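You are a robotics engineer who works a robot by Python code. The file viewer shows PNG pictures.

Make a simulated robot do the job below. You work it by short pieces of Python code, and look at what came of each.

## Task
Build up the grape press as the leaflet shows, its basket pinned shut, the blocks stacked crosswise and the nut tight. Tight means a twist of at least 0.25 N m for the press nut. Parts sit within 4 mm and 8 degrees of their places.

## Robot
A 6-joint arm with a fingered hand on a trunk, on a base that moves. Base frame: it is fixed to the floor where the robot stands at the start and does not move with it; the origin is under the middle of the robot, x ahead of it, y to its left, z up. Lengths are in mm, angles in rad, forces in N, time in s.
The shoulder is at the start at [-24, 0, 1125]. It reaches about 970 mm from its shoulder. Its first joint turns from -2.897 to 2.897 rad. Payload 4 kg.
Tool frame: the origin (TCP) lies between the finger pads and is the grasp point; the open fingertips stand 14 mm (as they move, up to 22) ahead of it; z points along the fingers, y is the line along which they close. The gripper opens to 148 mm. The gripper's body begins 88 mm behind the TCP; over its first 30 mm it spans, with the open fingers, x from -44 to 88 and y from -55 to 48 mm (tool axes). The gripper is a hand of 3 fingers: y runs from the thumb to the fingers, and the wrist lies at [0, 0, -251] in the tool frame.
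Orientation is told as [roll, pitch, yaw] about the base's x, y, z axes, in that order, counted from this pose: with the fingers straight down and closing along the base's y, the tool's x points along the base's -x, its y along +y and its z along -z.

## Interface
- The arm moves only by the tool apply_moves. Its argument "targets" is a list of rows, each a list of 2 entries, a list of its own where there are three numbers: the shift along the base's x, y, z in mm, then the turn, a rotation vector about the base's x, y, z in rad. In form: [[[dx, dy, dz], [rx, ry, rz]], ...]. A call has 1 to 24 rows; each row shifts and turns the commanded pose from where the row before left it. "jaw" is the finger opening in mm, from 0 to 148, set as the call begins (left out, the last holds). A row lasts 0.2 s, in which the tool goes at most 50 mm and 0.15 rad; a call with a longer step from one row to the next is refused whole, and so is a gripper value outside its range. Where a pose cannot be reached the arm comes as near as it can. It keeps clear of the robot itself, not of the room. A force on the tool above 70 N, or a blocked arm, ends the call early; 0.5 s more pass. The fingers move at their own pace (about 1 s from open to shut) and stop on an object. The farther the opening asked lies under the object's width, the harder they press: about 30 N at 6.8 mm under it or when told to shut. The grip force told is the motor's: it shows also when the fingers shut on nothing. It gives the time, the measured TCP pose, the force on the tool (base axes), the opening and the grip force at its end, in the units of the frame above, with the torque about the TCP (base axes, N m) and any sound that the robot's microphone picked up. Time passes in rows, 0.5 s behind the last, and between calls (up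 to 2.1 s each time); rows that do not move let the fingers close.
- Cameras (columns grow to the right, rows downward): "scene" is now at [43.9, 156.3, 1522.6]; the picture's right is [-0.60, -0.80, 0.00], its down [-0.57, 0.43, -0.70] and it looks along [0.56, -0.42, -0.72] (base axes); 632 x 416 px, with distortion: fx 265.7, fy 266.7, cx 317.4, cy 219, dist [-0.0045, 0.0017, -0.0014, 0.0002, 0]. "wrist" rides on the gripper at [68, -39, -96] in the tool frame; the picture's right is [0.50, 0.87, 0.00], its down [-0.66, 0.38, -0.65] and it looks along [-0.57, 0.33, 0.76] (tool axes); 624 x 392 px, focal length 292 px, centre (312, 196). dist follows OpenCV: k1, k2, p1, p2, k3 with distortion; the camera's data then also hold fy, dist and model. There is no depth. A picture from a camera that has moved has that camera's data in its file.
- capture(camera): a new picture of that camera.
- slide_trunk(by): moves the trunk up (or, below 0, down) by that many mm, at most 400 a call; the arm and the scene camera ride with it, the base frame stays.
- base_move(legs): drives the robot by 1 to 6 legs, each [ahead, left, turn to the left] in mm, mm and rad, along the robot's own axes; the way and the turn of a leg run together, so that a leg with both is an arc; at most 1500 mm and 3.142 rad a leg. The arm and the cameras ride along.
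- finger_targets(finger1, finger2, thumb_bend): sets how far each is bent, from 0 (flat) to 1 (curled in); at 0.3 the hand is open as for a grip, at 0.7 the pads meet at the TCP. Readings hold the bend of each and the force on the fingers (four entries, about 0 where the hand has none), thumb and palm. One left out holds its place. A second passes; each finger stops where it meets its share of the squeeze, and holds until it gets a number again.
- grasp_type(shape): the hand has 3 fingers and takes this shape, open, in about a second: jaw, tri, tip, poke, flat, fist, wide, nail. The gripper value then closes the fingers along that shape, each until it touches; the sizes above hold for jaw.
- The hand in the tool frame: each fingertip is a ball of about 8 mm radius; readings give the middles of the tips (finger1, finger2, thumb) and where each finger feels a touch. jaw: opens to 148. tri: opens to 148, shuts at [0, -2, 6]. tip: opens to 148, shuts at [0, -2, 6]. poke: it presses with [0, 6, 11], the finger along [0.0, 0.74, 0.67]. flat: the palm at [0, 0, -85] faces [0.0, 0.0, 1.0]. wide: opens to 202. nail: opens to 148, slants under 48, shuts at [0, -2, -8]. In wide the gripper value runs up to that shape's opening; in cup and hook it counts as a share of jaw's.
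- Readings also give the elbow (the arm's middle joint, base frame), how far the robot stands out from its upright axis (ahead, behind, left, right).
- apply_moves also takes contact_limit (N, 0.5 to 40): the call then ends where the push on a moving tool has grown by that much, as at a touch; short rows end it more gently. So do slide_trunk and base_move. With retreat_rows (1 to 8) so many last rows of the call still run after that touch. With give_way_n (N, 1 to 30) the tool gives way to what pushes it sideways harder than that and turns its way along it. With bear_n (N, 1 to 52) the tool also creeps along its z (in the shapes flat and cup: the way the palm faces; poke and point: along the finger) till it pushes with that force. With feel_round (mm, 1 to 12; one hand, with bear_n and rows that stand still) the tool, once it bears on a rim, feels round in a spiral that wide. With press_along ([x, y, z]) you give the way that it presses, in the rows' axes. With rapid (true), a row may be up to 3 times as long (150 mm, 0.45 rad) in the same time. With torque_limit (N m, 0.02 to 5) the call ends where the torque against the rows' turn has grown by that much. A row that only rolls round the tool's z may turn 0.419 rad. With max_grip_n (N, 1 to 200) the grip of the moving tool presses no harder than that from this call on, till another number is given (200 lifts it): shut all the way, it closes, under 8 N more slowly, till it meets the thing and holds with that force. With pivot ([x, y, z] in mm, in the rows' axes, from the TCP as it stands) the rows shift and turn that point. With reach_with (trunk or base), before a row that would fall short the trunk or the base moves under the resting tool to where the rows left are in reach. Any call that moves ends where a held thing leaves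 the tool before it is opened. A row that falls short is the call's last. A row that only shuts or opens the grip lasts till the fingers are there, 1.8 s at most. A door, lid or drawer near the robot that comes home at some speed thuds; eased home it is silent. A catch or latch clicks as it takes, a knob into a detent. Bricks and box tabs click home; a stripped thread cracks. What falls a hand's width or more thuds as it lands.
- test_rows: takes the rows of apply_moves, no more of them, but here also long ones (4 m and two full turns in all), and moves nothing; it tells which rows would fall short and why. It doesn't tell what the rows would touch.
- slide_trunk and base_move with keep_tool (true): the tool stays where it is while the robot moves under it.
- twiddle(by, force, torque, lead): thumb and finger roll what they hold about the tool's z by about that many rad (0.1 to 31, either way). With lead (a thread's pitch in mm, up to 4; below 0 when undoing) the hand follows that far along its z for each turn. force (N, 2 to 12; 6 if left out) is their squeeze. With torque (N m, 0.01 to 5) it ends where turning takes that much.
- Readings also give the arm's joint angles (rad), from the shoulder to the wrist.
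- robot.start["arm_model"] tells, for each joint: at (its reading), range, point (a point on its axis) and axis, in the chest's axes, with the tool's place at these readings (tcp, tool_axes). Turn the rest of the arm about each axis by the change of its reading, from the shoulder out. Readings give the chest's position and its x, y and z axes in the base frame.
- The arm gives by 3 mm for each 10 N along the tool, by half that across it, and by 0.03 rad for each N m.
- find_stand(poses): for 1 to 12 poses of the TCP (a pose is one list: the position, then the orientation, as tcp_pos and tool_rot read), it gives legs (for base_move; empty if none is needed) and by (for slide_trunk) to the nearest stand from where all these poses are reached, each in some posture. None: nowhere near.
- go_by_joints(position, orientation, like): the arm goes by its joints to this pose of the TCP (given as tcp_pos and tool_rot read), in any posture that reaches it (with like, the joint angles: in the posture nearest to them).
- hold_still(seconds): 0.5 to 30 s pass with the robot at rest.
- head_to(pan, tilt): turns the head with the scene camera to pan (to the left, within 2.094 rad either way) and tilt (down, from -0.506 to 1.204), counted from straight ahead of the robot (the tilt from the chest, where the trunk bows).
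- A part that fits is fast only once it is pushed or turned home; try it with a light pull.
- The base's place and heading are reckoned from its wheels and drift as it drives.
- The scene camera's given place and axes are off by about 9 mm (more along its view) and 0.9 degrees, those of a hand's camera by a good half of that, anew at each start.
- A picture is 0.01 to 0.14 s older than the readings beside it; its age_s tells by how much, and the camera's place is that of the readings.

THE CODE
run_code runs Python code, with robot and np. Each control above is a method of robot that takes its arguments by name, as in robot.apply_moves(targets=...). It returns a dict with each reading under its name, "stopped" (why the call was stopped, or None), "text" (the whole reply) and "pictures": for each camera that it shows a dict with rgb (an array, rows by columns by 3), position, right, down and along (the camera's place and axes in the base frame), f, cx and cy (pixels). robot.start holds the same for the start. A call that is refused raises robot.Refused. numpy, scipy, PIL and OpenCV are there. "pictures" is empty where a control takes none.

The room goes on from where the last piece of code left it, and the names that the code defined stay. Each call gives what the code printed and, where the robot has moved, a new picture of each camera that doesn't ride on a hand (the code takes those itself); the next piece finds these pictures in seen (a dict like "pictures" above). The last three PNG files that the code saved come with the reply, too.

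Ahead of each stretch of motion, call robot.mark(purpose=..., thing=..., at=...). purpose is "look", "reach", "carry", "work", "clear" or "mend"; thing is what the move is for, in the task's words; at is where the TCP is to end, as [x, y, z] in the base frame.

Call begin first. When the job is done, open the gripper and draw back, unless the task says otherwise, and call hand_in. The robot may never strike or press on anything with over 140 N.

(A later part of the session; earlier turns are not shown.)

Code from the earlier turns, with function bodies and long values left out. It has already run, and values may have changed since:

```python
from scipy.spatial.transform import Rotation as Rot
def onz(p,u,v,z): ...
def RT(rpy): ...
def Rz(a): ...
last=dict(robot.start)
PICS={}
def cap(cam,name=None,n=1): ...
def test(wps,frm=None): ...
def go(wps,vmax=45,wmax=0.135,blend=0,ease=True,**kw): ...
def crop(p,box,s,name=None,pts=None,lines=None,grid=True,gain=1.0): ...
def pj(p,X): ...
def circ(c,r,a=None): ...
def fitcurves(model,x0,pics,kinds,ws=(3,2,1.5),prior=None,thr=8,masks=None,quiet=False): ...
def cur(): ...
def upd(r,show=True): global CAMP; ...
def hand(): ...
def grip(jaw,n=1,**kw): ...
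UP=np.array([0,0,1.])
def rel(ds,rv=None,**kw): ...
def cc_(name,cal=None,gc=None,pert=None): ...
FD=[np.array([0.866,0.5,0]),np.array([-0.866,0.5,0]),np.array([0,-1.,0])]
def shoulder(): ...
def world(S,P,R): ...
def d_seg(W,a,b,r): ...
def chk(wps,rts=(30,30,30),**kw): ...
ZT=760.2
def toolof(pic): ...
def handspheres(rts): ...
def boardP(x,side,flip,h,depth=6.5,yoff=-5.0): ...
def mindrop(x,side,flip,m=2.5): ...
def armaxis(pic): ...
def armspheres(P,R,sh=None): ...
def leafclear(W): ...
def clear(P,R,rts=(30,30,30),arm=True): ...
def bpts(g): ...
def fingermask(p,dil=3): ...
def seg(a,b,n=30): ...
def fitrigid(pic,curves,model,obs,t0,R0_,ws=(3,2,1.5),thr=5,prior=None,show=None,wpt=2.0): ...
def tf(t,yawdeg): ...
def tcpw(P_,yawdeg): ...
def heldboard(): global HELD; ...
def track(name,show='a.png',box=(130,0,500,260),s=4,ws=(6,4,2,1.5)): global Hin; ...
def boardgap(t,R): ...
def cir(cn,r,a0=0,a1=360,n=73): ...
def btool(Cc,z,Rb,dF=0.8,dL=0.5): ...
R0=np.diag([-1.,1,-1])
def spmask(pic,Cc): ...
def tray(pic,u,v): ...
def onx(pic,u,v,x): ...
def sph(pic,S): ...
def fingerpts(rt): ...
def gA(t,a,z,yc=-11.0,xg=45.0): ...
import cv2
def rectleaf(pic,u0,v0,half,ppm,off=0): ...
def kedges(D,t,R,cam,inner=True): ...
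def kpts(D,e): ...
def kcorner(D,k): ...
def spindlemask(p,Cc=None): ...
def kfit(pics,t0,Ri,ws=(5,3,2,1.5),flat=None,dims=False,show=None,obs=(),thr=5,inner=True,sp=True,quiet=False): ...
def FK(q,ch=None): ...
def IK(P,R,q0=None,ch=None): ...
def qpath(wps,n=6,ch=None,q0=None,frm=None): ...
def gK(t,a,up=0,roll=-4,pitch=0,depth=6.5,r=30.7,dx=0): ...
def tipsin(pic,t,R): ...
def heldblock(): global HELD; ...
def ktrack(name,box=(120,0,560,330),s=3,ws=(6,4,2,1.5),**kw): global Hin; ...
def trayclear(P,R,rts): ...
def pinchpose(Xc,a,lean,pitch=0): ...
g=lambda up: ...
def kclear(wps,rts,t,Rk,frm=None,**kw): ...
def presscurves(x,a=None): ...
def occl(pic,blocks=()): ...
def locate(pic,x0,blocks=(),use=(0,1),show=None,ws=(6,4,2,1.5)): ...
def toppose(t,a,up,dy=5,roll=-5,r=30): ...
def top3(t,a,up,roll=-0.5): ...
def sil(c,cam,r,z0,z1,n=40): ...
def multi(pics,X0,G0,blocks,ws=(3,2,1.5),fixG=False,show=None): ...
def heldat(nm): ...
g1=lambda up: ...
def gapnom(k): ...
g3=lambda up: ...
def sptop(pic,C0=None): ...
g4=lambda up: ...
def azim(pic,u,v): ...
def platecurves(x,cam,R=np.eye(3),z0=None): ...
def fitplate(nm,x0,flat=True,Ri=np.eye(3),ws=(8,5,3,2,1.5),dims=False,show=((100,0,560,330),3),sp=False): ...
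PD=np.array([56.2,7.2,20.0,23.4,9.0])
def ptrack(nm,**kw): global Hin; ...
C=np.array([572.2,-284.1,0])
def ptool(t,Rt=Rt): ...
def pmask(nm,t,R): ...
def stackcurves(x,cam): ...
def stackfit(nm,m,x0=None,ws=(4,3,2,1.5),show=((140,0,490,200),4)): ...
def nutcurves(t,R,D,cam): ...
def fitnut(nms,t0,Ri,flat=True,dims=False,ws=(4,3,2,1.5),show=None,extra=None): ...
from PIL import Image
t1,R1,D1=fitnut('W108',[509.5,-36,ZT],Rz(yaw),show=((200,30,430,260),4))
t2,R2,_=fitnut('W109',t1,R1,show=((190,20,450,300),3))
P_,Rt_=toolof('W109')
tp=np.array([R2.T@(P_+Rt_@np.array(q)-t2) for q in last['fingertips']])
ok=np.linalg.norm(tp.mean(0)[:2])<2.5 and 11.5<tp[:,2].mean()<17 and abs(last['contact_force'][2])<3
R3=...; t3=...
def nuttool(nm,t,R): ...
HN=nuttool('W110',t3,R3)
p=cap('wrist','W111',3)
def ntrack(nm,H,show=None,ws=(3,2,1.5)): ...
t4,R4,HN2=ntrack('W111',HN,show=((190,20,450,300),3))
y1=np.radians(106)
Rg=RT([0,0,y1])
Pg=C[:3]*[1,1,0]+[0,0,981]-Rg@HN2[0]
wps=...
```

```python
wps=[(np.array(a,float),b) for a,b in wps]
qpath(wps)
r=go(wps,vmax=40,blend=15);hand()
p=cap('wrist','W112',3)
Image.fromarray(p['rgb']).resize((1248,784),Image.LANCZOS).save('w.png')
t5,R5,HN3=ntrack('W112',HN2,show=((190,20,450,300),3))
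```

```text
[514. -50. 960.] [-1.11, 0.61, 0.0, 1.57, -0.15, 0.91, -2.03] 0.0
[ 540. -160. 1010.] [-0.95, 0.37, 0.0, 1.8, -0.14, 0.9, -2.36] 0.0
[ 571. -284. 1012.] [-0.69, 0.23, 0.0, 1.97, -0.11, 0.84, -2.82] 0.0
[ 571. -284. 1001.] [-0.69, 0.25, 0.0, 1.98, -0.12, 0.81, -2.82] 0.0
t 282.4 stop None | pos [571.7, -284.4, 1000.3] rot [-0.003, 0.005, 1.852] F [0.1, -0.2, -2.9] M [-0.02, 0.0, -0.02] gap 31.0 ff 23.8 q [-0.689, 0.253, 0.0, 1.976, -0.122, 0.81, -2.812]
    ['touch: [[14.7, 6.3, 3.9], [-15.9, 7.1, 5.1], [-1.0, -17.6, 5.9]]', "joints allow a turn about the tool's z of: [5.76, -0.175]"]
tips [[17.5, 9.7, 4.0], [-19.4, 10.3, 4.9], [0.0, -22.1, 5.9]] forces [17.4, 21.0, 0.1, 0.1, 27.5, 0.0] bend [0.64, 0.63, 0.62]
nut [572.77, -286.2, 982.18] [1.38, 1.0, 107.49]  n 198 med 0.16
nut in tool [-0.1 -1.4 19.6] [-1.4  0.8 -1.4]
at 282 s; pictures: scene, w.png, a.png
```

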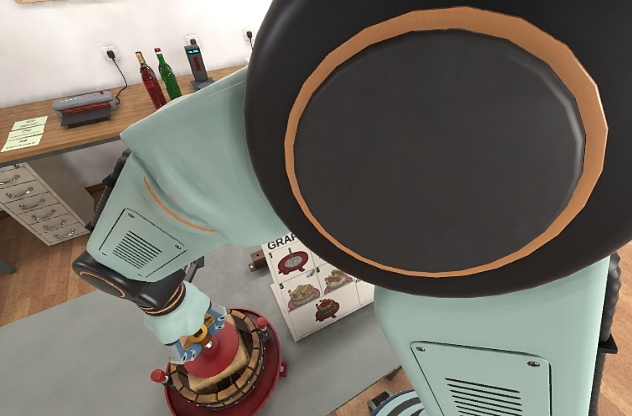

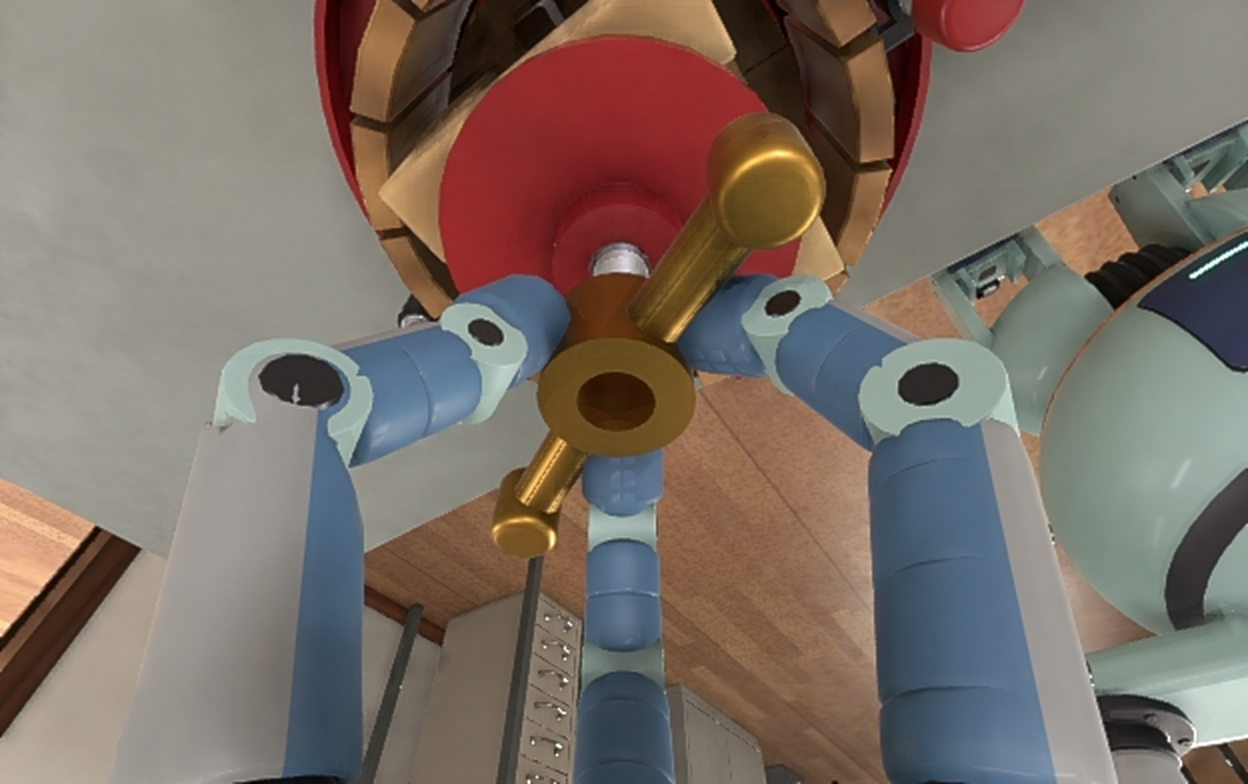

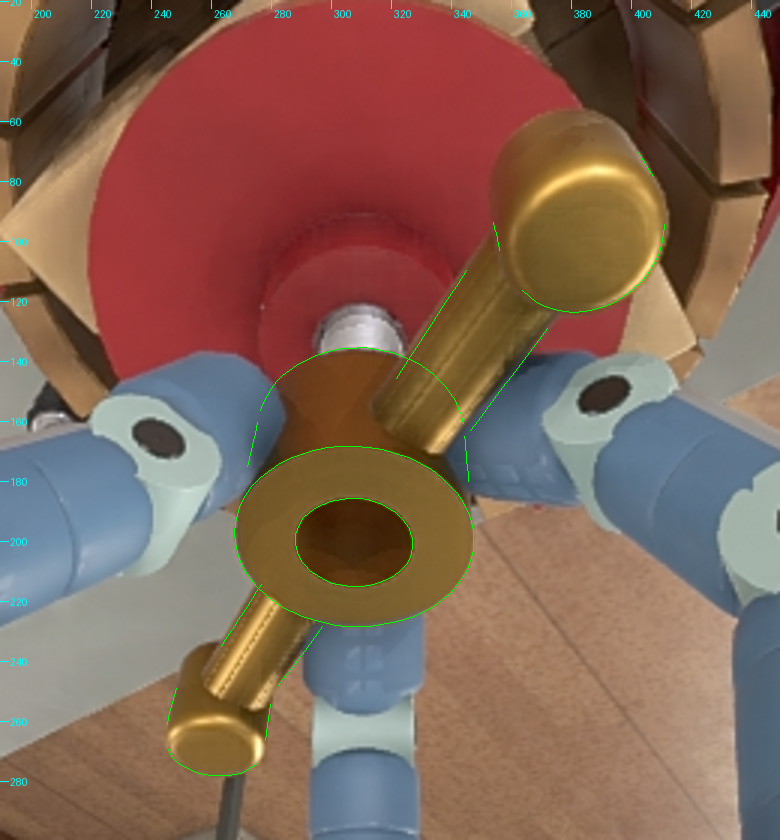

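```python
print(PD)
def nutmask(c):
    im=c['rgb'].astype(int);m=((im[...,0]-im[...,2])>35)&((im[...,1]-im[...,2])>22)&((im[...,2]*1.0/np.maximum(im[...,0],1))<0.42)
    return cv2.dilate(m.astype(np.uint8),np.ones((5,5),np.uint8))>0
def platepos(nm,x0,ws=(5,3,2,1.5),name='a.png',box=(200,0,430,200),extra=True):
    c=cc_(nm);m=fingermask(c)
    if extra is not False: m=m|extra
    def mod(x): return platecurves(np.r_[x[:2],PD],c['position'],np.eye(3),x[2])
    x=fitcurves(mod,x0,[nm],['e']*5,ws=ws,thr=5,masks=lambda ip,j,o:~m[o[:,2].round().astype(int).clip(0,391),o[:,1].round().astype(int).clip(0,623)])
    crop(c,box,4,name,lines=[pj(c,k) for k in mod(x)]+[pj(c,k) for k in sil(np.r_[x[:2],0],c['position'],8,947,958,6)],gain=1.3);return x
c7=cc_('W107');x7=platepos('W107',[C[0],C[1],923],extra=spindlemask(c7))
s7=fitcurves(lambda x:[circ([x[0],x[1],x[2]],5.5)]+sil(np.r_[x[:2],0],c7['position'],x[3],x[2]-21,x[2]-12,10),[x7[0],x7[1],970.2,8],['W107'],['e']*3,ws=(2.5,2,1.5),thr=4,prior=lambda x:[(x[2]-x7[2]-47.2)*0.5])
crop(c7,(285,85,345,165),10,'b.png',lines=[pj(c7,k) for k in [circ(s7[:3],5.5)]+sil(np.r_[s7[:2],0],c7['position'],s7[3],s7[2]-21,s7[2]-12,10)])
c12=cc_('W112')
def hullmask(c,t,R,dil=5):
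    m=np.zeros(c['rgb'].shape[:2],np.uint8)
    parts=[np.vstack([circ([0,0,0],17.3),circ([0,0,26],17.3)])]+[np.vstack([circ([s*51.8,0,11],9),circ([s*51.8,0,29],9)]) for s in(-1,1)]+[np.array([[x,6.5*np.cos(a),19.3+6.5*np.sin(a)] for x in(-50,50) for a in np.linspace(0,6.28,16)])]
    for q in parts: cv2.fillConvexPoly(m,cv2.convexHull(pj(c,q@R.T+t).round().astype(np.int32)),1)
    return cv2.dilate(m,np.ones((dil,dil),np.uint8))>0
x12=platepos('W112',[C[0],C[1],923],extra=hullmask(c12,t5,R5),name='c.png')
print('spindle',x12[:2]+s7[:2]-x7[:2],'nut',t5,'nut over plate bottom',t5[2]-x12[2])
```

```text
[56.2  7.2 20.  23.4  9. ]
fit [571.98, -282.89, 924.01] n 174 med 0.23
code147:4: RuntimeWarning: invalid value encountered in sqrt
  q=c[:2]+s*r*np.sqrt(1-(r/D)**2)*nrm-d*r*r/D;out.append(np.c_[np.full(n,q[0]),np.full(n,q[1]),np.linspace(z0,z1,n)])
fit [571.8, -283.4, 971.34, 8.0] n 124 med 0.10
fit [571.73, -284.95, 924.34] n 149 med 0.32
spindle [ 571.6 -285.4] nut [ 572.8 -286.2  982.2] nut over plate bottom 57.84340024123799
at 282 s; pictures: a.png, b.png, c.png
```

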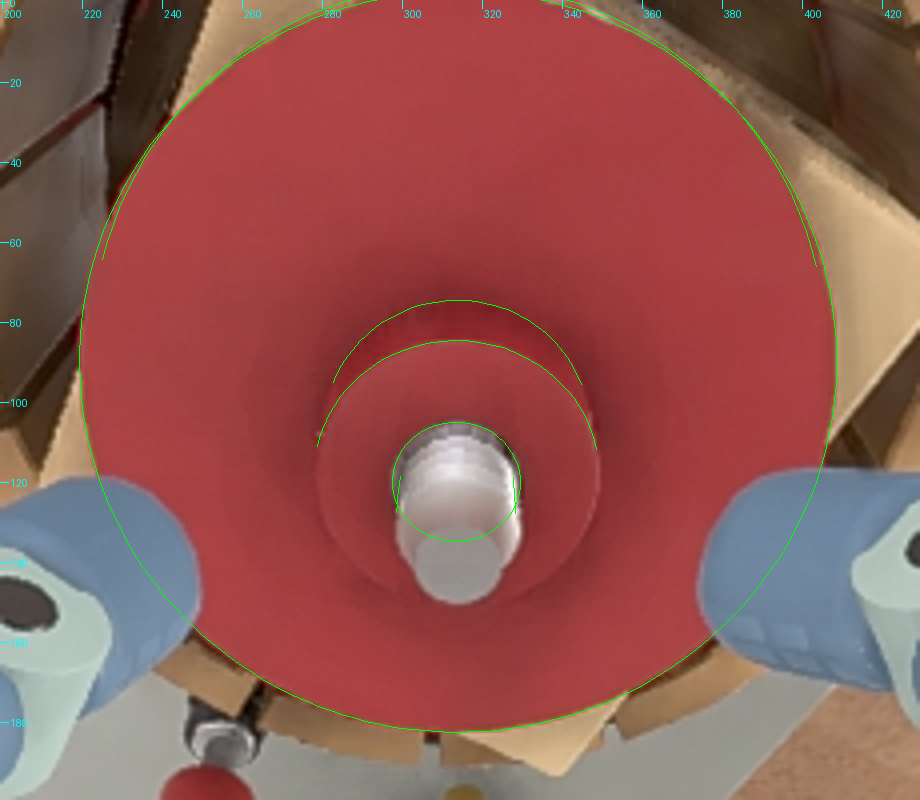

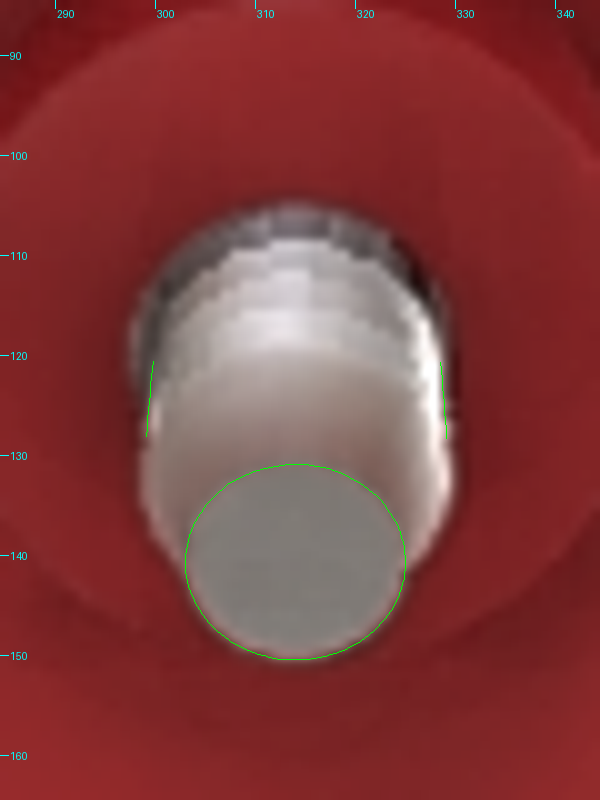

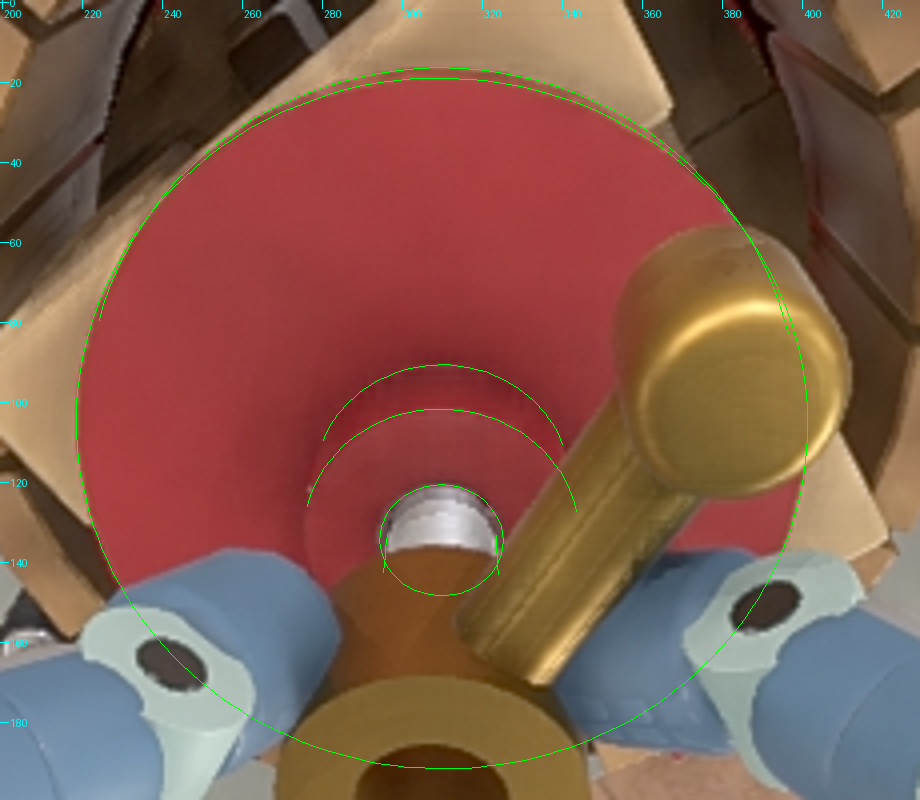

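```python
r=rel([[-0.5,1.0,-5],[0,0,-5],[0,0,-4],[0,0,-3]]+[[0,0,-2]]*7,contact_limit=3);hand()
p=cap('wrist','W113',3)
Image.fromarray(p['rgb']).resize((1248,784),Image.LANCZOS).save('w.png')
t6,R6,HN4=ntrack('W113',HN3,show=((190,20,450,300),3))
x13=platepos('W113',[C[0],C[1],923.5],extra=hullmask(cc_('W113'),t6,R6),name='c.png')
print('nut-plate',t6-x13,'gap',t6[2]-x13[2]-23.4)
```

```text
t 284.1 stop stopped in row 6: the force on the tool changed by as much as was asked; the commanded pose now lies on the row's line, as far along as the tool got | pos [571.4, -283.9, 984.4] rot [-0.003, 0.005, 1.852] F [-0.9, -1.3, -1.0] M [0.05, -0.04, 0.01] gap 30.5 ff 23.7 q [-0.688, 0.281, 0.0, 1.993, -0.127, 0.766, -2.805]
    ['touch: [[15.2, 6.7, 4.7], [-16.5, 7.2, 5.3], [-1.5, -17.7, 5.0]]', "joints allow a turn about the tool's z of: [5.76, -0.175]", "stopped in row 6: the force on the tool changed by as much as was asked; the commanded pose now lies on the row's line, as far along as the tool got"]
tips [[18.7, 10.1, 5.9], [-19.4, 10.3, 4.9], [0.0, -22.1, 5.9]] forces [16.8, 21.3, 0.0, 0.1, 27.6, 0.0] bend [0.64, 0.63, 0.62]
nut [573.75, -285.23, 963.69] [-0.6, 0.34, 107.88]  n 201 med 0.19
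nut in tool [ 0.1 -2.  19.5] [ 0.3  0.1 -1.7]
fit [572.76, -284.12, 922.13] n 110 med 0.24
nut-plate [ 1.  -1.1 41.6] gap 18.164961967689102
at 284 s; pictures: scene, w.png, a.png, c.png
```

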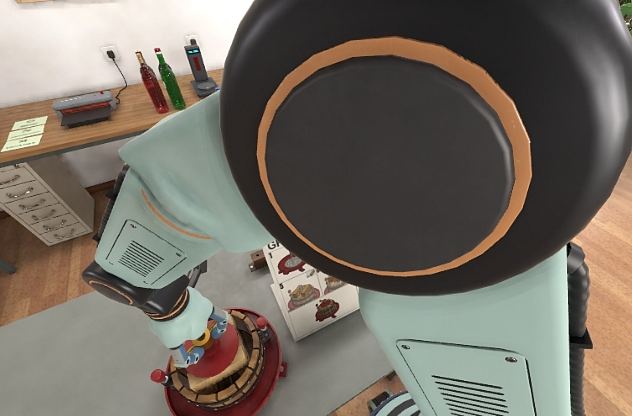

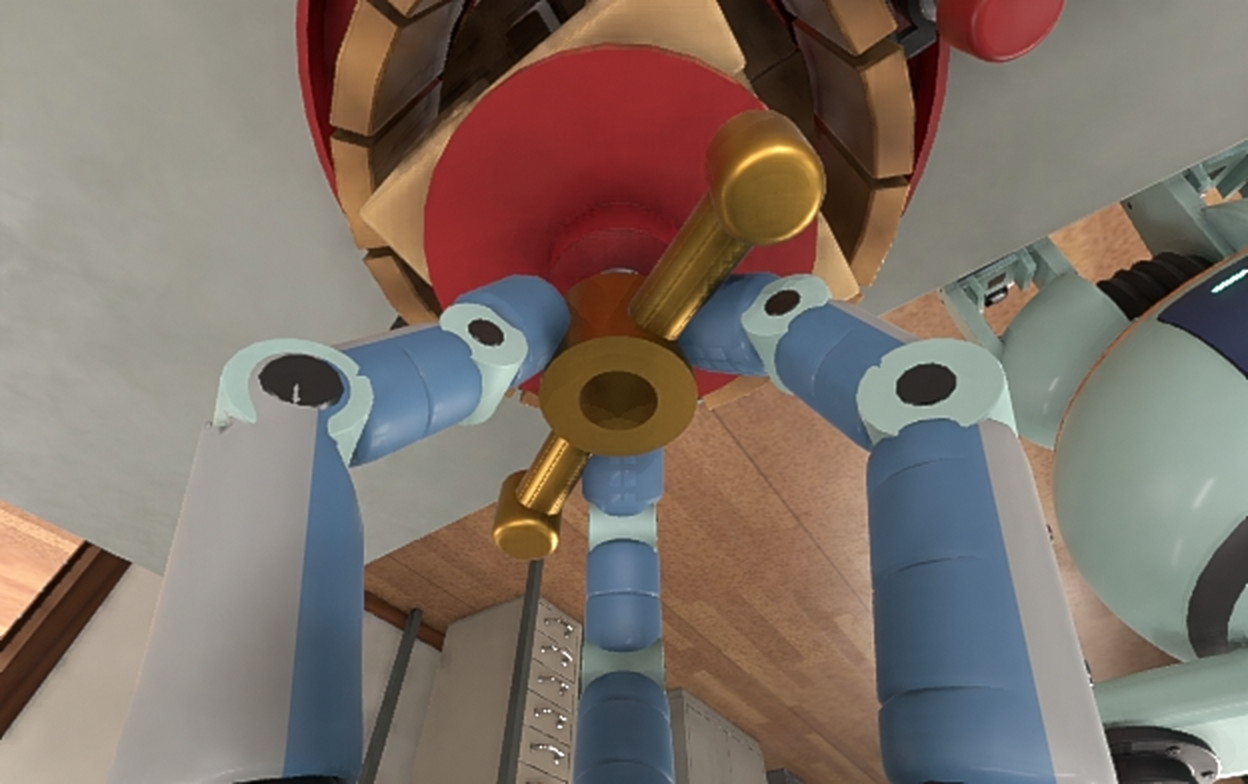

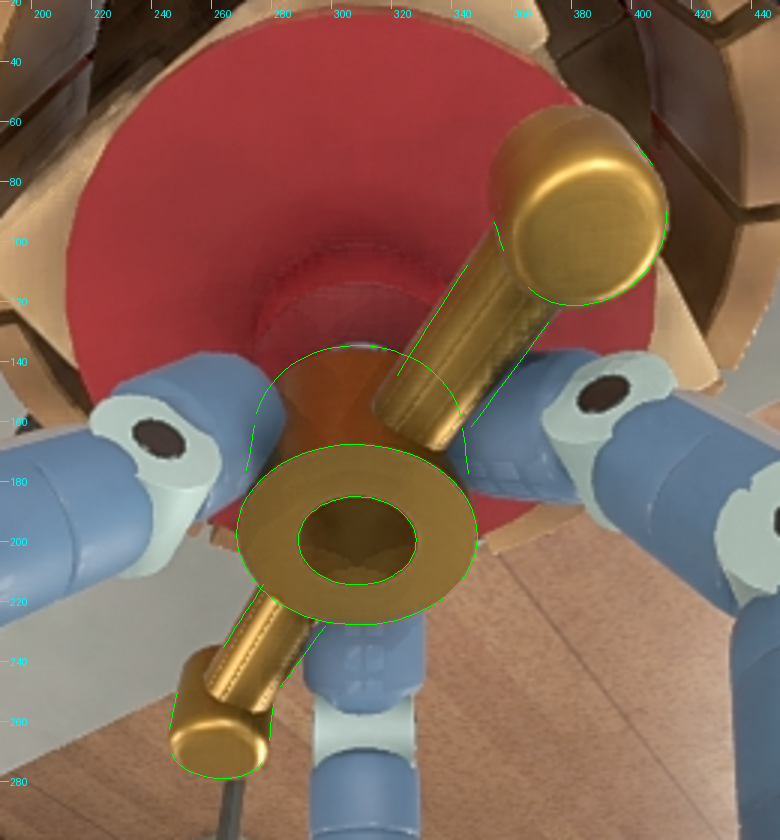

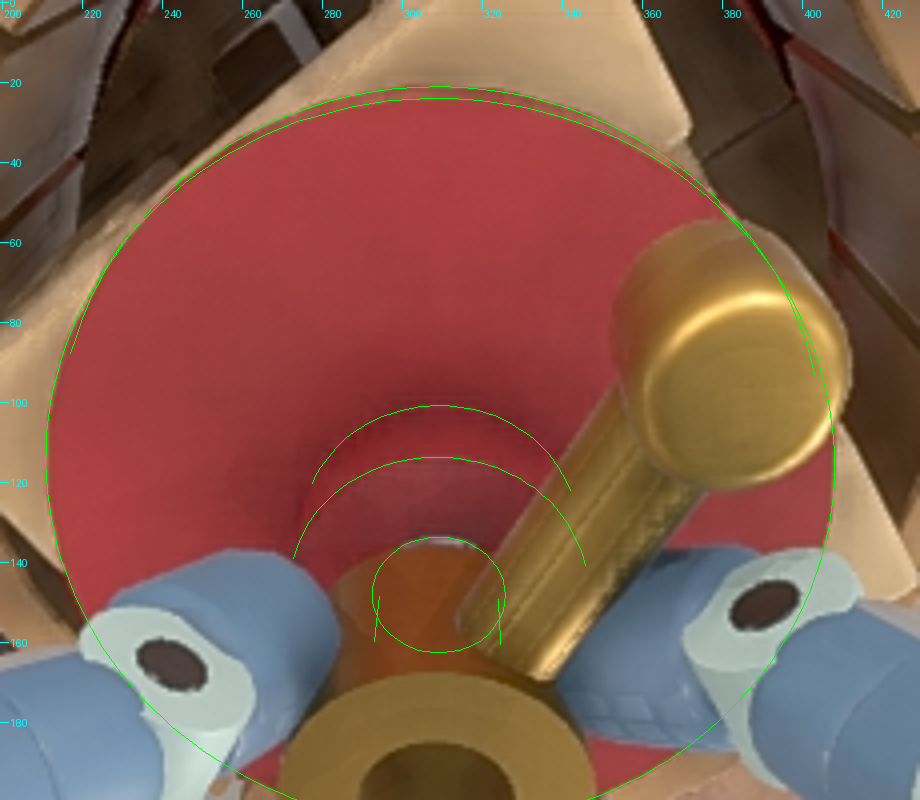

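```python
P,R=cur()
robot.mark(purpose='work',thing='press nut',at=[float(P[0]),float(P[1]),float(P[2]-5)])
def turn(angs,piv=None,**kw):
    rows=[[[0,0,0],[0,0,float(a)]] for a in angs]
    if piv is not None: kw['pivot']=[float(v) for v in cur()[1]@np.array(piv,float)]
    return upd(robot.apply_moves(targets=rows,**kw))
def look(nm,H,save=True):
    p=cap('wrist',nm,3)
    if save: Image.fromarray(p['rgb']).resize((1248,784),Image.LANCZOS).save('w.png')
    t,R,H2=ntrack(nm,H,ws=(4,3,2,1.5))
    x=platepos(nm,[C[0],C[1],923.5],extra=hullmask(cc_(nm),t,R),name='c.png')
    print('nut-plate',(t-x).round(2),'gap %.2f'%(t[2]-x[2]-23.4));return t,R,H2,x
try:
    r=turn([-0.1]+[-0.2]*8,piv=[0,-1.3,15],bear_n=4,torque_limit=0.25)
except robot.Refused as e:
    print('refused',e)
    r=turn([-0.1]+[-0.145]*11,piv=[0,-1.3,15],bear_n=4,torque_limit=0.25)
print(r['text']);hand()
t7,R7,HN5,x14=look('W114',HN4)
```

```text
t 286.3 stop None | pos [572.3, -282.1, 982.5] rot [-0.006, 0.002, 0.152] F [-3.2, -0.6, -1.0] M [-0.04, 0.01, 0.0] gap 32.3 ff 23.9 q [-0.691, 0.291, 0.0, 1.983, -0.126, 0.773, -1.103]
    ['touch: [[15.8, 5.8, 5.2], [-17.3, 7.5, 4.3], [-1.8, -19.2, 5.2]]', "joints allow a turn about the tool's z of: [4.014, -1.92]"]
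time: 286.3
tcp_pos: [572.3, -282.1, 982.5]
tool_rot: [-0.006, 0.002, 0.152]
contact_force: [-3.2, -0.6, -1.0]
moment: [-0.04, 0.01, 0.0]
finger_gap: 32.3
finger_force: 23.9
shape: jaw
bend: [0.64, 0.63, 0.61]
finger forces: [17.2, 21.3, 0.1, 0.0, 28.7, 0.0]
fingertips: [[19.4, 8.4, 4.9], [-18.8, 11.0, 4.0], [0.0, -23.2, 4.8]]
touch: [[15.8, 5.8, 5.2], [-17.3, 7.5, 4.3], [-1.8, -19.2, 5.2]]
joint angles: [-0.691, 0.291, 0.0, 1.983, -0.126, 0.773, -1.103]
elbow: [351.4, -434.0, 1454.5]
joints allow a turn about the tool's z of: [4.014, -1.92]
trunk travel left (down, up): [-275.0, 42.0]
robot x, y, heading: [209.1, -500.8, -0.158]
stands out: [386.0, 278.0, 358.0, 260.0]
chest position: [153.5, -492.3, 1129.3]
chest axes: [[0.9791, -0.1548, -0.1319], [0.1562, 0.9877, 0.0001], [0.1303, -0.0207, 0.9913]]
head pan, tilt: [-0.501, 0.848]
tips [[19.4, 8.4, 4.9], [-18.8, 11.0, 4.0], [0.0, -23.2, 4.8]] forces [17.2, 21.3, 0.1, 0.0, 28.7, 0.0] bend [0.64, 0.63, 0.61]
nut [571.82, -284.52, 963.11] [0.3, -0.02, 11.23]  n 202 med 0.17
nut in tool [ 0.2 -1.8 19.3] [-0.6 -0.1 -2.6]
fit [573.24, -284.1, 923.06] n 147 med 0.22
nut-plate [-1.4 -0.4 40. ] gap 16.65
at 286 s; pictures: scene, w.png, c.png
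```

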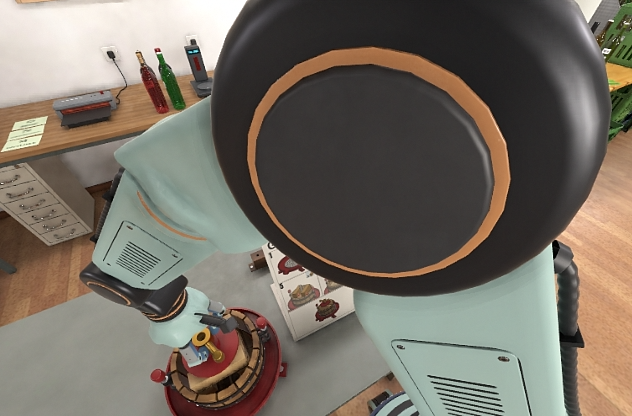

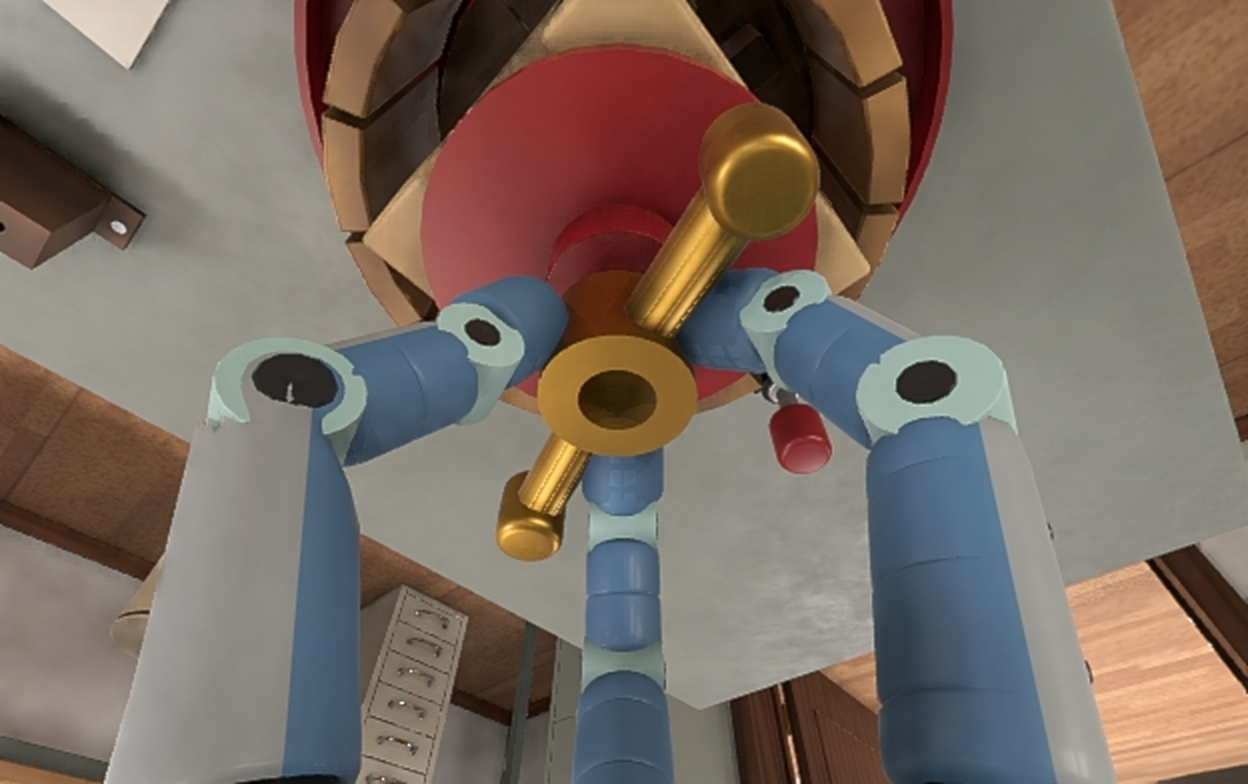

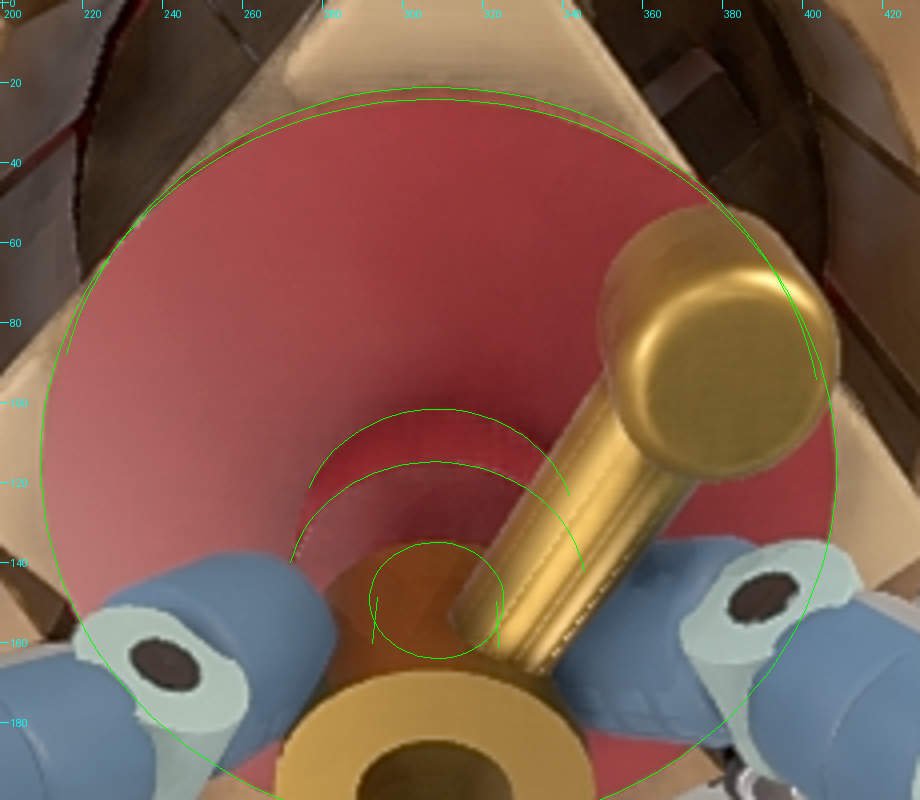

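```python
rows=[[[-0.4,-0.1,0],[0,0,-0.14]]]+[[[0,0,0],[0,0,a]] for a in [-0.25]+[-0.3]*11+[-0.2,-0.08]]
print(sum(r_[1][2] for r_ in rows))
r=upd(robot.apply_moves(targets=rows,pivot=[float(v) for v in cur()[1]@np.array([-0.3,-1.2,15])],bear_n=4,torque_limit=0.25));hand()
t8,R8,HN6,x15=look('W115',HN5)
```

```text
-3.9699999999999998
t 289.6 stop None | pos [572.9, -286.0, 979.8] rot [0.0, 0.003, 2.459] F [-2.2, -1.6, 0.3] M [0.01, 0.02, 0.07] gap 32.7 ff 23.7 q [-0.684, 0.29, 0.0, 1.993, -0.124, 0.759, 2.866]
    ['touch: [[15.7, 5.7, 3.7], [-17.0, 7.2, 3.8], [-1.1, -18.2, 4.4]]', "joints allow a turn about the tool's z of: [0.0, -5.76]"]
tips [[19.4, 8.4, 4.9], [-18.5, 9.8, 5.2], [0.0, -23.2, 4.8]] forces [16.4, 23.8, 0.1, 0.1, 27.1, 0.0] bend [0.64, 0.63, 0.61]
nut [573.27, -284.32, 961.15] [-0.29, -0.17, 143.65]  n 193 med 0.13
nut in tool [-0.6 -2.  19.4] [ 0.3 -0.4 -2.8]
fit [572.53, -284.4, 923.78] n 128 med 0.19
nut-plate [ 0.7  0.1 37.4] gap 13.96
at 290 s; pictures: scene, w.png, c.png
```

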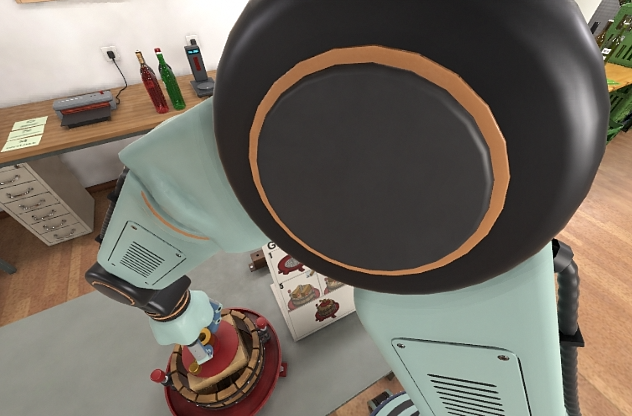

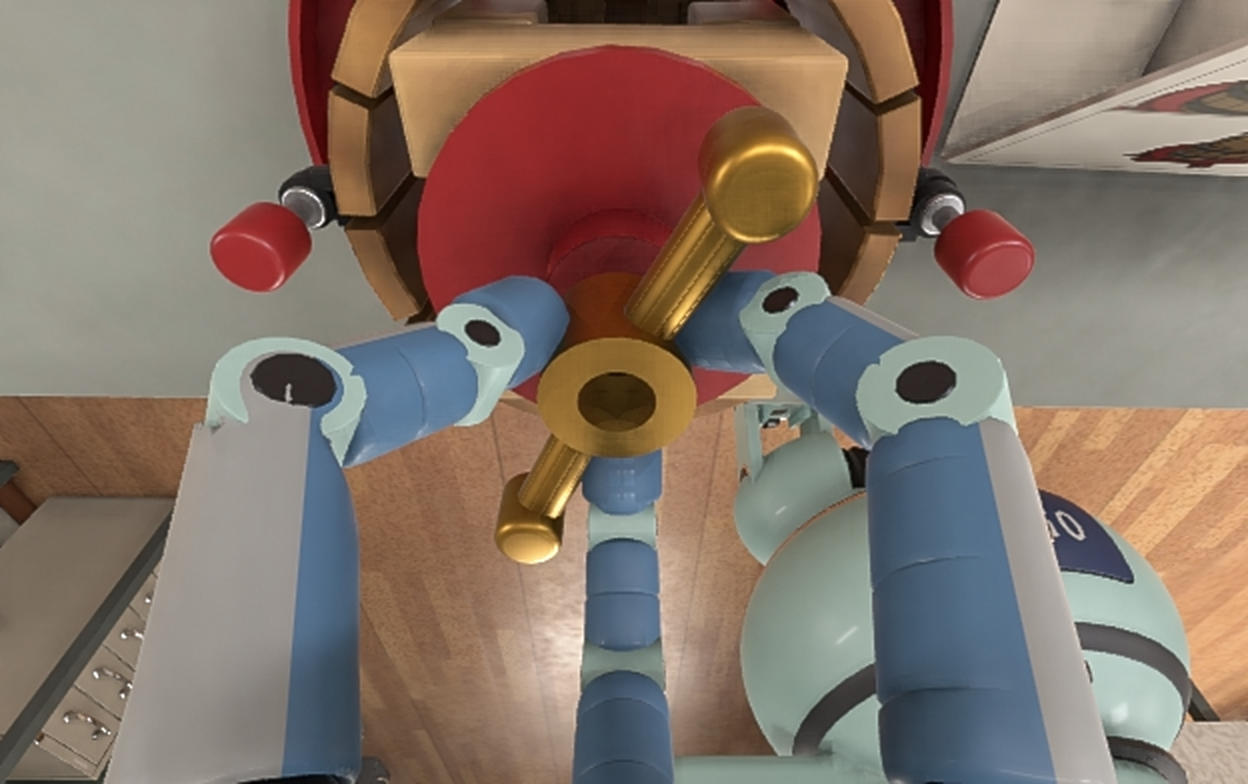

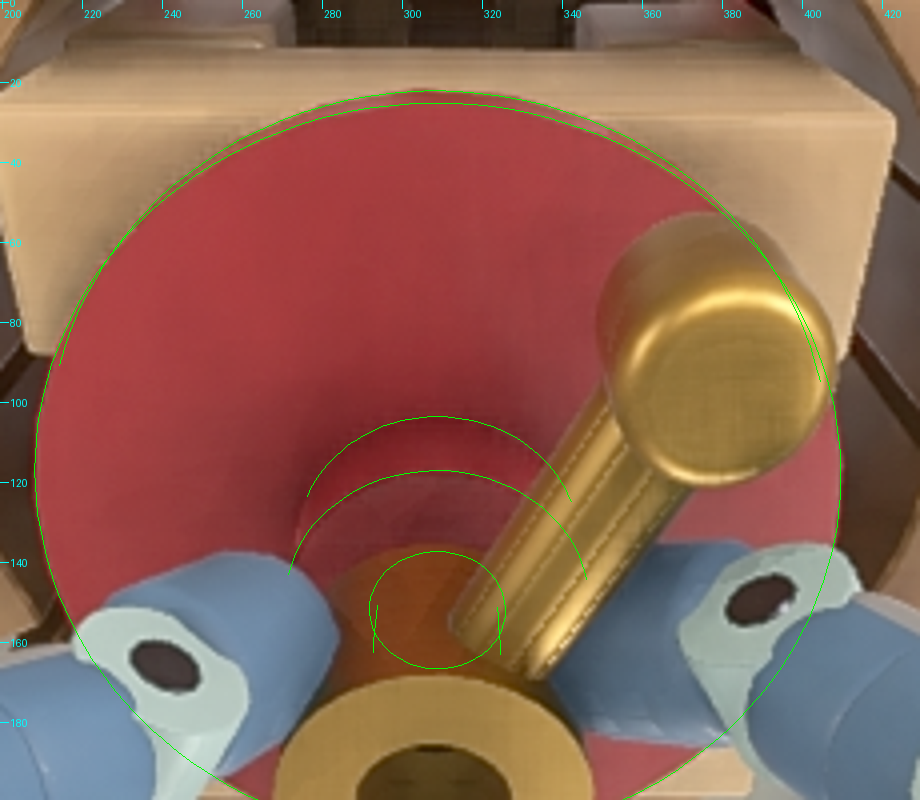

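```python
print(fingerpts(82)); print(fingerpts(74)); print(FD)
s=cc_('S34');f0=onz(s,284,370,ZT+4);print(f0,np.hypot(*(f0[:2]-C[:2])),np.degrees(np.arctan2(*(f0[:2]-C[:2])[::-1])))
a0=np.arctan2(*(f0[:2]-C[:2])[::-1]);rr=np.hypot(*(f0[:2]-C[:2]))
cands=[]
for nm in PICS:
    if not nm.startswith('W'): continue
    try: num=int(''.join(ch for ch in nm if ch.isdigit()))
    except: continue
    if num<60: continue
    c=cc_(nm)
    for k in range(12):
        X=np.r_[C[:2]+rr*np.array([np.cos(a0+k*np.pi/6),np.sin(a0+k*np.pi/6)]),ZT+4]
        if k%4 and k%3: continue
        d=X-c['position']
        if d@c['along']<30: continue
        u=pj(c,X[None])[0]
        outside=(np.array(c['position'])[:2]-C[:2])@((X[:2]-C[:2])/rr)
        if 30<u[0]<594 and 30<u[1]<362 and outside>120: cands.append((np.linalg.norm(d),nm,k,u))
cands.sort(key=lambda x:x[0]);print([(round(c[0]),c[1],c[2]) for c in cands[:20]])
seenn=[];ims=[]
for d,nm,k,u in cands:
    if (nm in seenn): continue
    seenn.append(nm);b=(int(u[0]-60),int(u[1]-45),int(u[0]+60),int(u[1]+45));ims.append(crop(cc_(nm),b,3,gain=1.4))
    if len(ims)==9:break
M=Image.new('RGB',(1080,810))
for i,im in enumerate(ims): M.paste(im,((i%3)*360,(i//3)*270))
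M.save('a.png')
crop(s,(255,345,315,395),12,'b.png',gain=1.3)
```

```text
[(40, -98, 10.5), (np.float64(66.5), np.float64(-46.5), 12.5), (np.float64(78.5), -13.3, 11.5), (82, 6, 9)]
[(40, -98, 10.5), (np.float64(65.3695652173913), np.float64(-45.80434782608695), 12.5), (np.float64(72.84782608695653), -13.3, 11.5), (74, 6, 9)]
[array([0.9, 0.5, 0. ]), array([-0.9,  0.5,  0. ]), array([ 0., -1.,  0.])]
[ 483.  -386.9  764.2] 136.0988359319093 -130.9413477551374
[(197, 'W60', 0), (218, 'W100', 4), (225, 'W102', 4), (225, 'W101', 4), (247, 'W99', 4), (311, 'W79', 8), (318, 'W80', 8), (330, 'W79', 6), (336, 'W80', 6), (337, 'W78', 8), (354, 'W78', 6), (363, 'W79', 9), (364, 'W64', 0), (364, 'W65', 0), (369, 'W66', 0), (369, 'W67', 0), (369, 'W80', 9), (386, 'W78', 9)]
at 290 s; pictures: a.png, b.png
```

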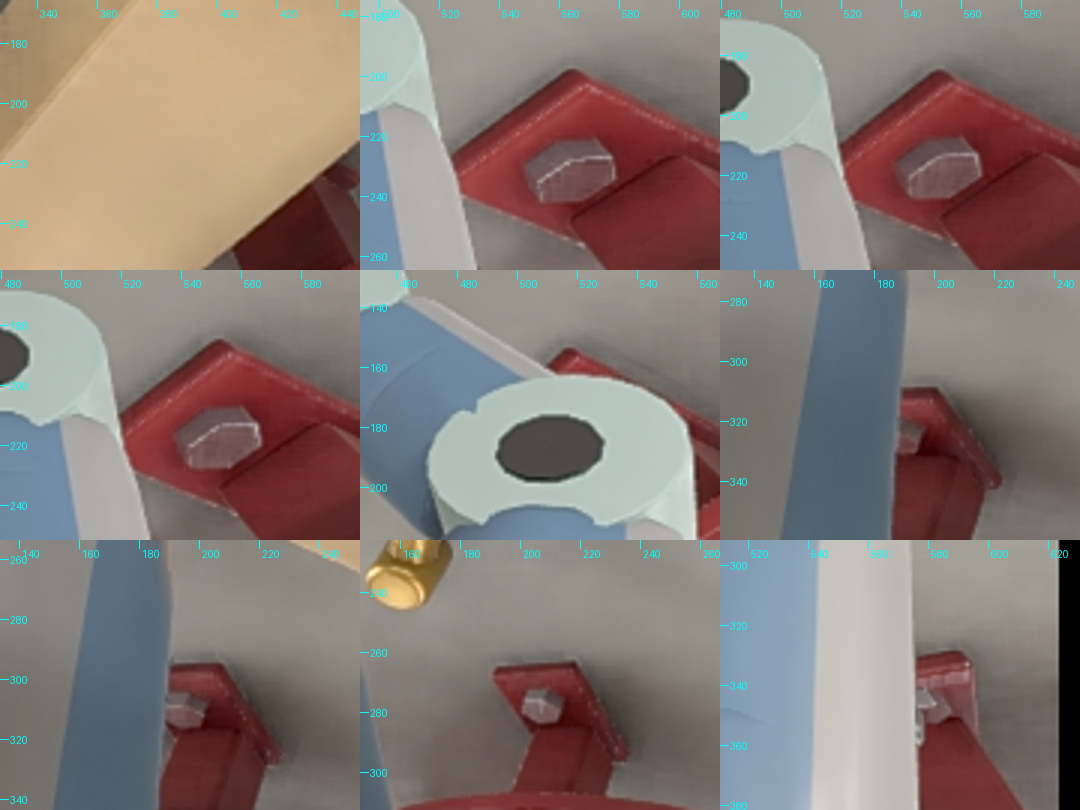

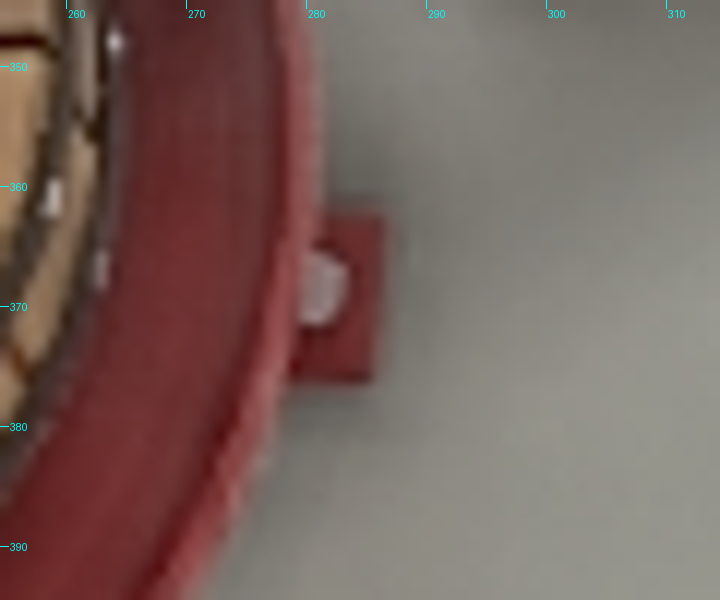

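```python
HELD=None
P,R=cur();S=P+R@np.array([-0.6,-2.0,0]);S[2]=0
PEG=np.array([-71,41,6.])
def pegpose(ang,rad,z,yaw):
    Rr=Rz(np.radians(yaw)-YAW0)@RREF
    tip=S+[rad*np.cos(np.radians(ang)),rad*np.sin(np.radians(ang)),z]
    return tip-Rr@PEG,Rr
RREF=R.copy();YAW0=last['tool_rot'][2];z0=(P+R@PEG)[2]
def mkrows(poses,frm):
    rows=[];p0,r0=frm
    for p1,r1 in poses:
        rows.append([list(map(float,p1-p0)),list(map(float,Rot.from_matrix(r1@r0.T).as_rotvec()))]);p0,r0=p1,r1
    return rows
y0=np.degrees(YAW0)
path=[(175,70,z0,y0+3),(182,52,z0,y0+10),(183,41,z0,y0+17),(170,38.5,z0,y0+24),(150,38.5,z0-0.1,y0+30),(126,38.5,z0-0.4,y0+34)]
a=126
for i in range(17):
    a-=24 if i<16 else 16;path.append((a,38.5,z0-(168-a)/90,y0+34))
poses=[pegpose(*q) for q in path]
rows=[[[0,0,0],[0,0,0]]]+mkrows(poses,(P,R))
print(len(rows),path[-1],max(np.linalg.norm(r_[0]) for r_ in rows),max(np.linalg.norm(r_[1]) for r_ in rows))
print(robot.test_rows(targets=rows)['text'])
o=[clear(p_,r_,(82,82,82)) for p_,r_ in poses];print({k:round(float(min(x[k] for x in o))) for k in o[0]})
# clearance of the hand to the standing nut on the way in
def nutclear(W,ang,zb):
    u=np.array([np.cos(np.radians(ang)),np.sin(np.radians(ang)),0]);c=S+zb*UP
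    return dict(hub=d_seg(W,c+5*UP,c+21*UP,17).min(),bar=d_seg(W,c+19.3*UP-50*u,c+19.3*UP+50*u,6).min(),knob=min(d_seg(W,c+s*51.8*u+15*UP,c+s*51.8*u+25*UP,8.7).min() for s in(-1,1)))
zb=P[2]-19.4
for q,(p_,r_) in list(zip(path,poses))[:20]:
    W=world(handspheres((82,82,82)),p_,r_);an=min(143.65,q[0]-23.5);print(round(q[0]),{k:round(float(v),1) for k,v in nutclear(W,an,zb-(143.65-an)/90).items()})
for rt in (30,40,50,60,70,82):
    print(rt,{k:round(float(v),1) for k,v in nutclear(world(handspheres((rt,)*3),P,R),143.65,zb).items()})
```

```text
24 (-274, 38.5, np.float64(969.3032602664126), np.float64(174.89032182266945)) 20.823167235003694 0.12217304763960311
every row is in reach
fingertips at the last pose, as now bent (base frame): [[668.0, -220.0, 969.0], [630.0, -218.0, 969.0], [652.0, -186.0, 969.0]]
{'leaf': 99, 'spindle': 23, 'basket': 62, 'pins': 40, 'table': 200, 'reach': 465}
175 {'hub': 37.7, 'bar': 20.0, 'knob': 15.6}
182 {'hub': 20.9, 'bar': 14.9, 'knob': 13.8}
183 {'hub': 10.7, 'bar': 8.7, 'knob': 13.2}
170 {'hub': 8.7, 'bar': -0.1, 'knob': 4.7}
150 {'hub': 9.7, 'bar': -2.1, 'knob': 2.0}
126 {'hub': 10.8, 'bar': -2.1, 'knob': 1.0}
102 {'hub': 11.7, 'bar': -1.8, 'knob': 0.4}
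78 {'hub': 12.3, 'bar': -1.3, 'knob': 0.4}
54 {'hub': 12.5, 'bar': -0.7, 'knob': 1.1}
30 {'hub': 12.5, 'bar': 0.0, 'knob': 2.0}
6 {'hub': 12.5, 'bar': 0.4, 'knob': 3.1}
-18 {'hub': 12.5, 'bar': 0.6, 'knob': 4.1}
-42 {'hub': 12.0, 'bar': 0.6, 'knob': 4.8}
-66 {'hub': 11.2, 'bar': 0.6, 'knob': 4.9}
-90 {'hub': 10.2, 'bar': 0.3, 'knob': 4.9}
-114 {'hub': 9.2, 'bar': -0.0, 'knob': 4.9}
-138 {'hub': 8.5, 'bar': -0.7, 'knob': 4.7}
-162 {'hub': 8.4, 'bar': -1.4, 'knob': 3.9}
-186 {'hub': 8.9, 'bar': -1.9, 'knob': 2.9}
-210 {'hub': 9.8, 'bar': -2.1, 'knob': 1.9}
30 {'hub': 2.0, 'bar': 1.4, 'knob': 7.0}
40 {'hub': 12.0, 'bar': 5.7, 'knob': 6.3}
50 {'hub': 22.0, 'bar': 9.9, 'knob': 7.7}
60 {'hub': 32.0, 'bar': 14.3, 'knob': 11.1}
70 {'hub': 40.5, 'bar': 19.9, 'knob': 16.0}
82 {'hub': 47.0, 'bar': 27.0, 'knob': 21.9}
at 290 s; pictures: scene
```

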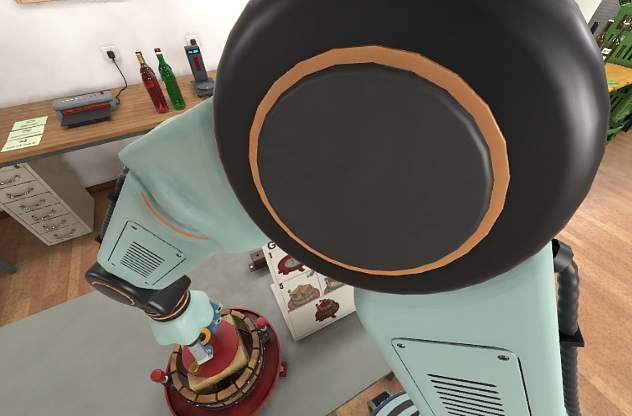

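```python
path=[(q[0],38.0 if q[1]==38.5 else q[1],q[2],q[3]) for q in path]
poses=[pegpose(*q) for q in path]
rows=[[[0,0,0],[0,0,0]]]+mkrows(poses,(P,R))
robot.mark(purpose='work',thing='press nut',at=[float(v) for v in poses[-1][0]])
r=upd(robot.apply_moves(targets=rows,jaw=148));hand();print(last.get('touch'))
CMD=poses[-1];QN=path[-1]
p=cap('wrist','W116',3)
Image.fromarray(p['rgb']).resize((1248,784),Image.LANCZOS).save('w.png')
Pm,Rm=cur();tip=Pm+Rm@np.array(last['fingertips'][1]);d=tip-S;print('peg',np.hypot(*d[:2]),np.degrees(np.arctan2(d[1],d[0])),tip[2],QN)
```

```text
t 296.3 stop None | pos [650.4, -209.2, 973.6] rot [-0.002, 0.001, 3.058] F [-0.8, -0.7, 0.6] M [0.03, 0.04, 0.0] gap 147.4 ff 0.1 q [-0.73, 0.531, 0.0, 1.599, -0.108, 0.916, 2.29]
    ['touch: [-, [-63.8, 41.5, -1.3], -]', "joints allow a turn about the tool's z of: [0.698, -5.236]"]
tips [[70.8, 41.3, 6.2], [-71.4, 39.8, 6.2], [0.1, -82.4, 6.1]] forces [0.0, 1.1, 0.0, 0.0, 0.0, 0.0] bend [0.3, 0.31, 0.3]
[None, [-63.8, 41.5, -1.3], None]
peg 38.40443156713698 87.04519429849908 969.3309797482058 (-274, 38.0, np.float64(969.3032602664126), np.float64(174.89032182266945))
at 296 s; pictures: scene, w.png
```

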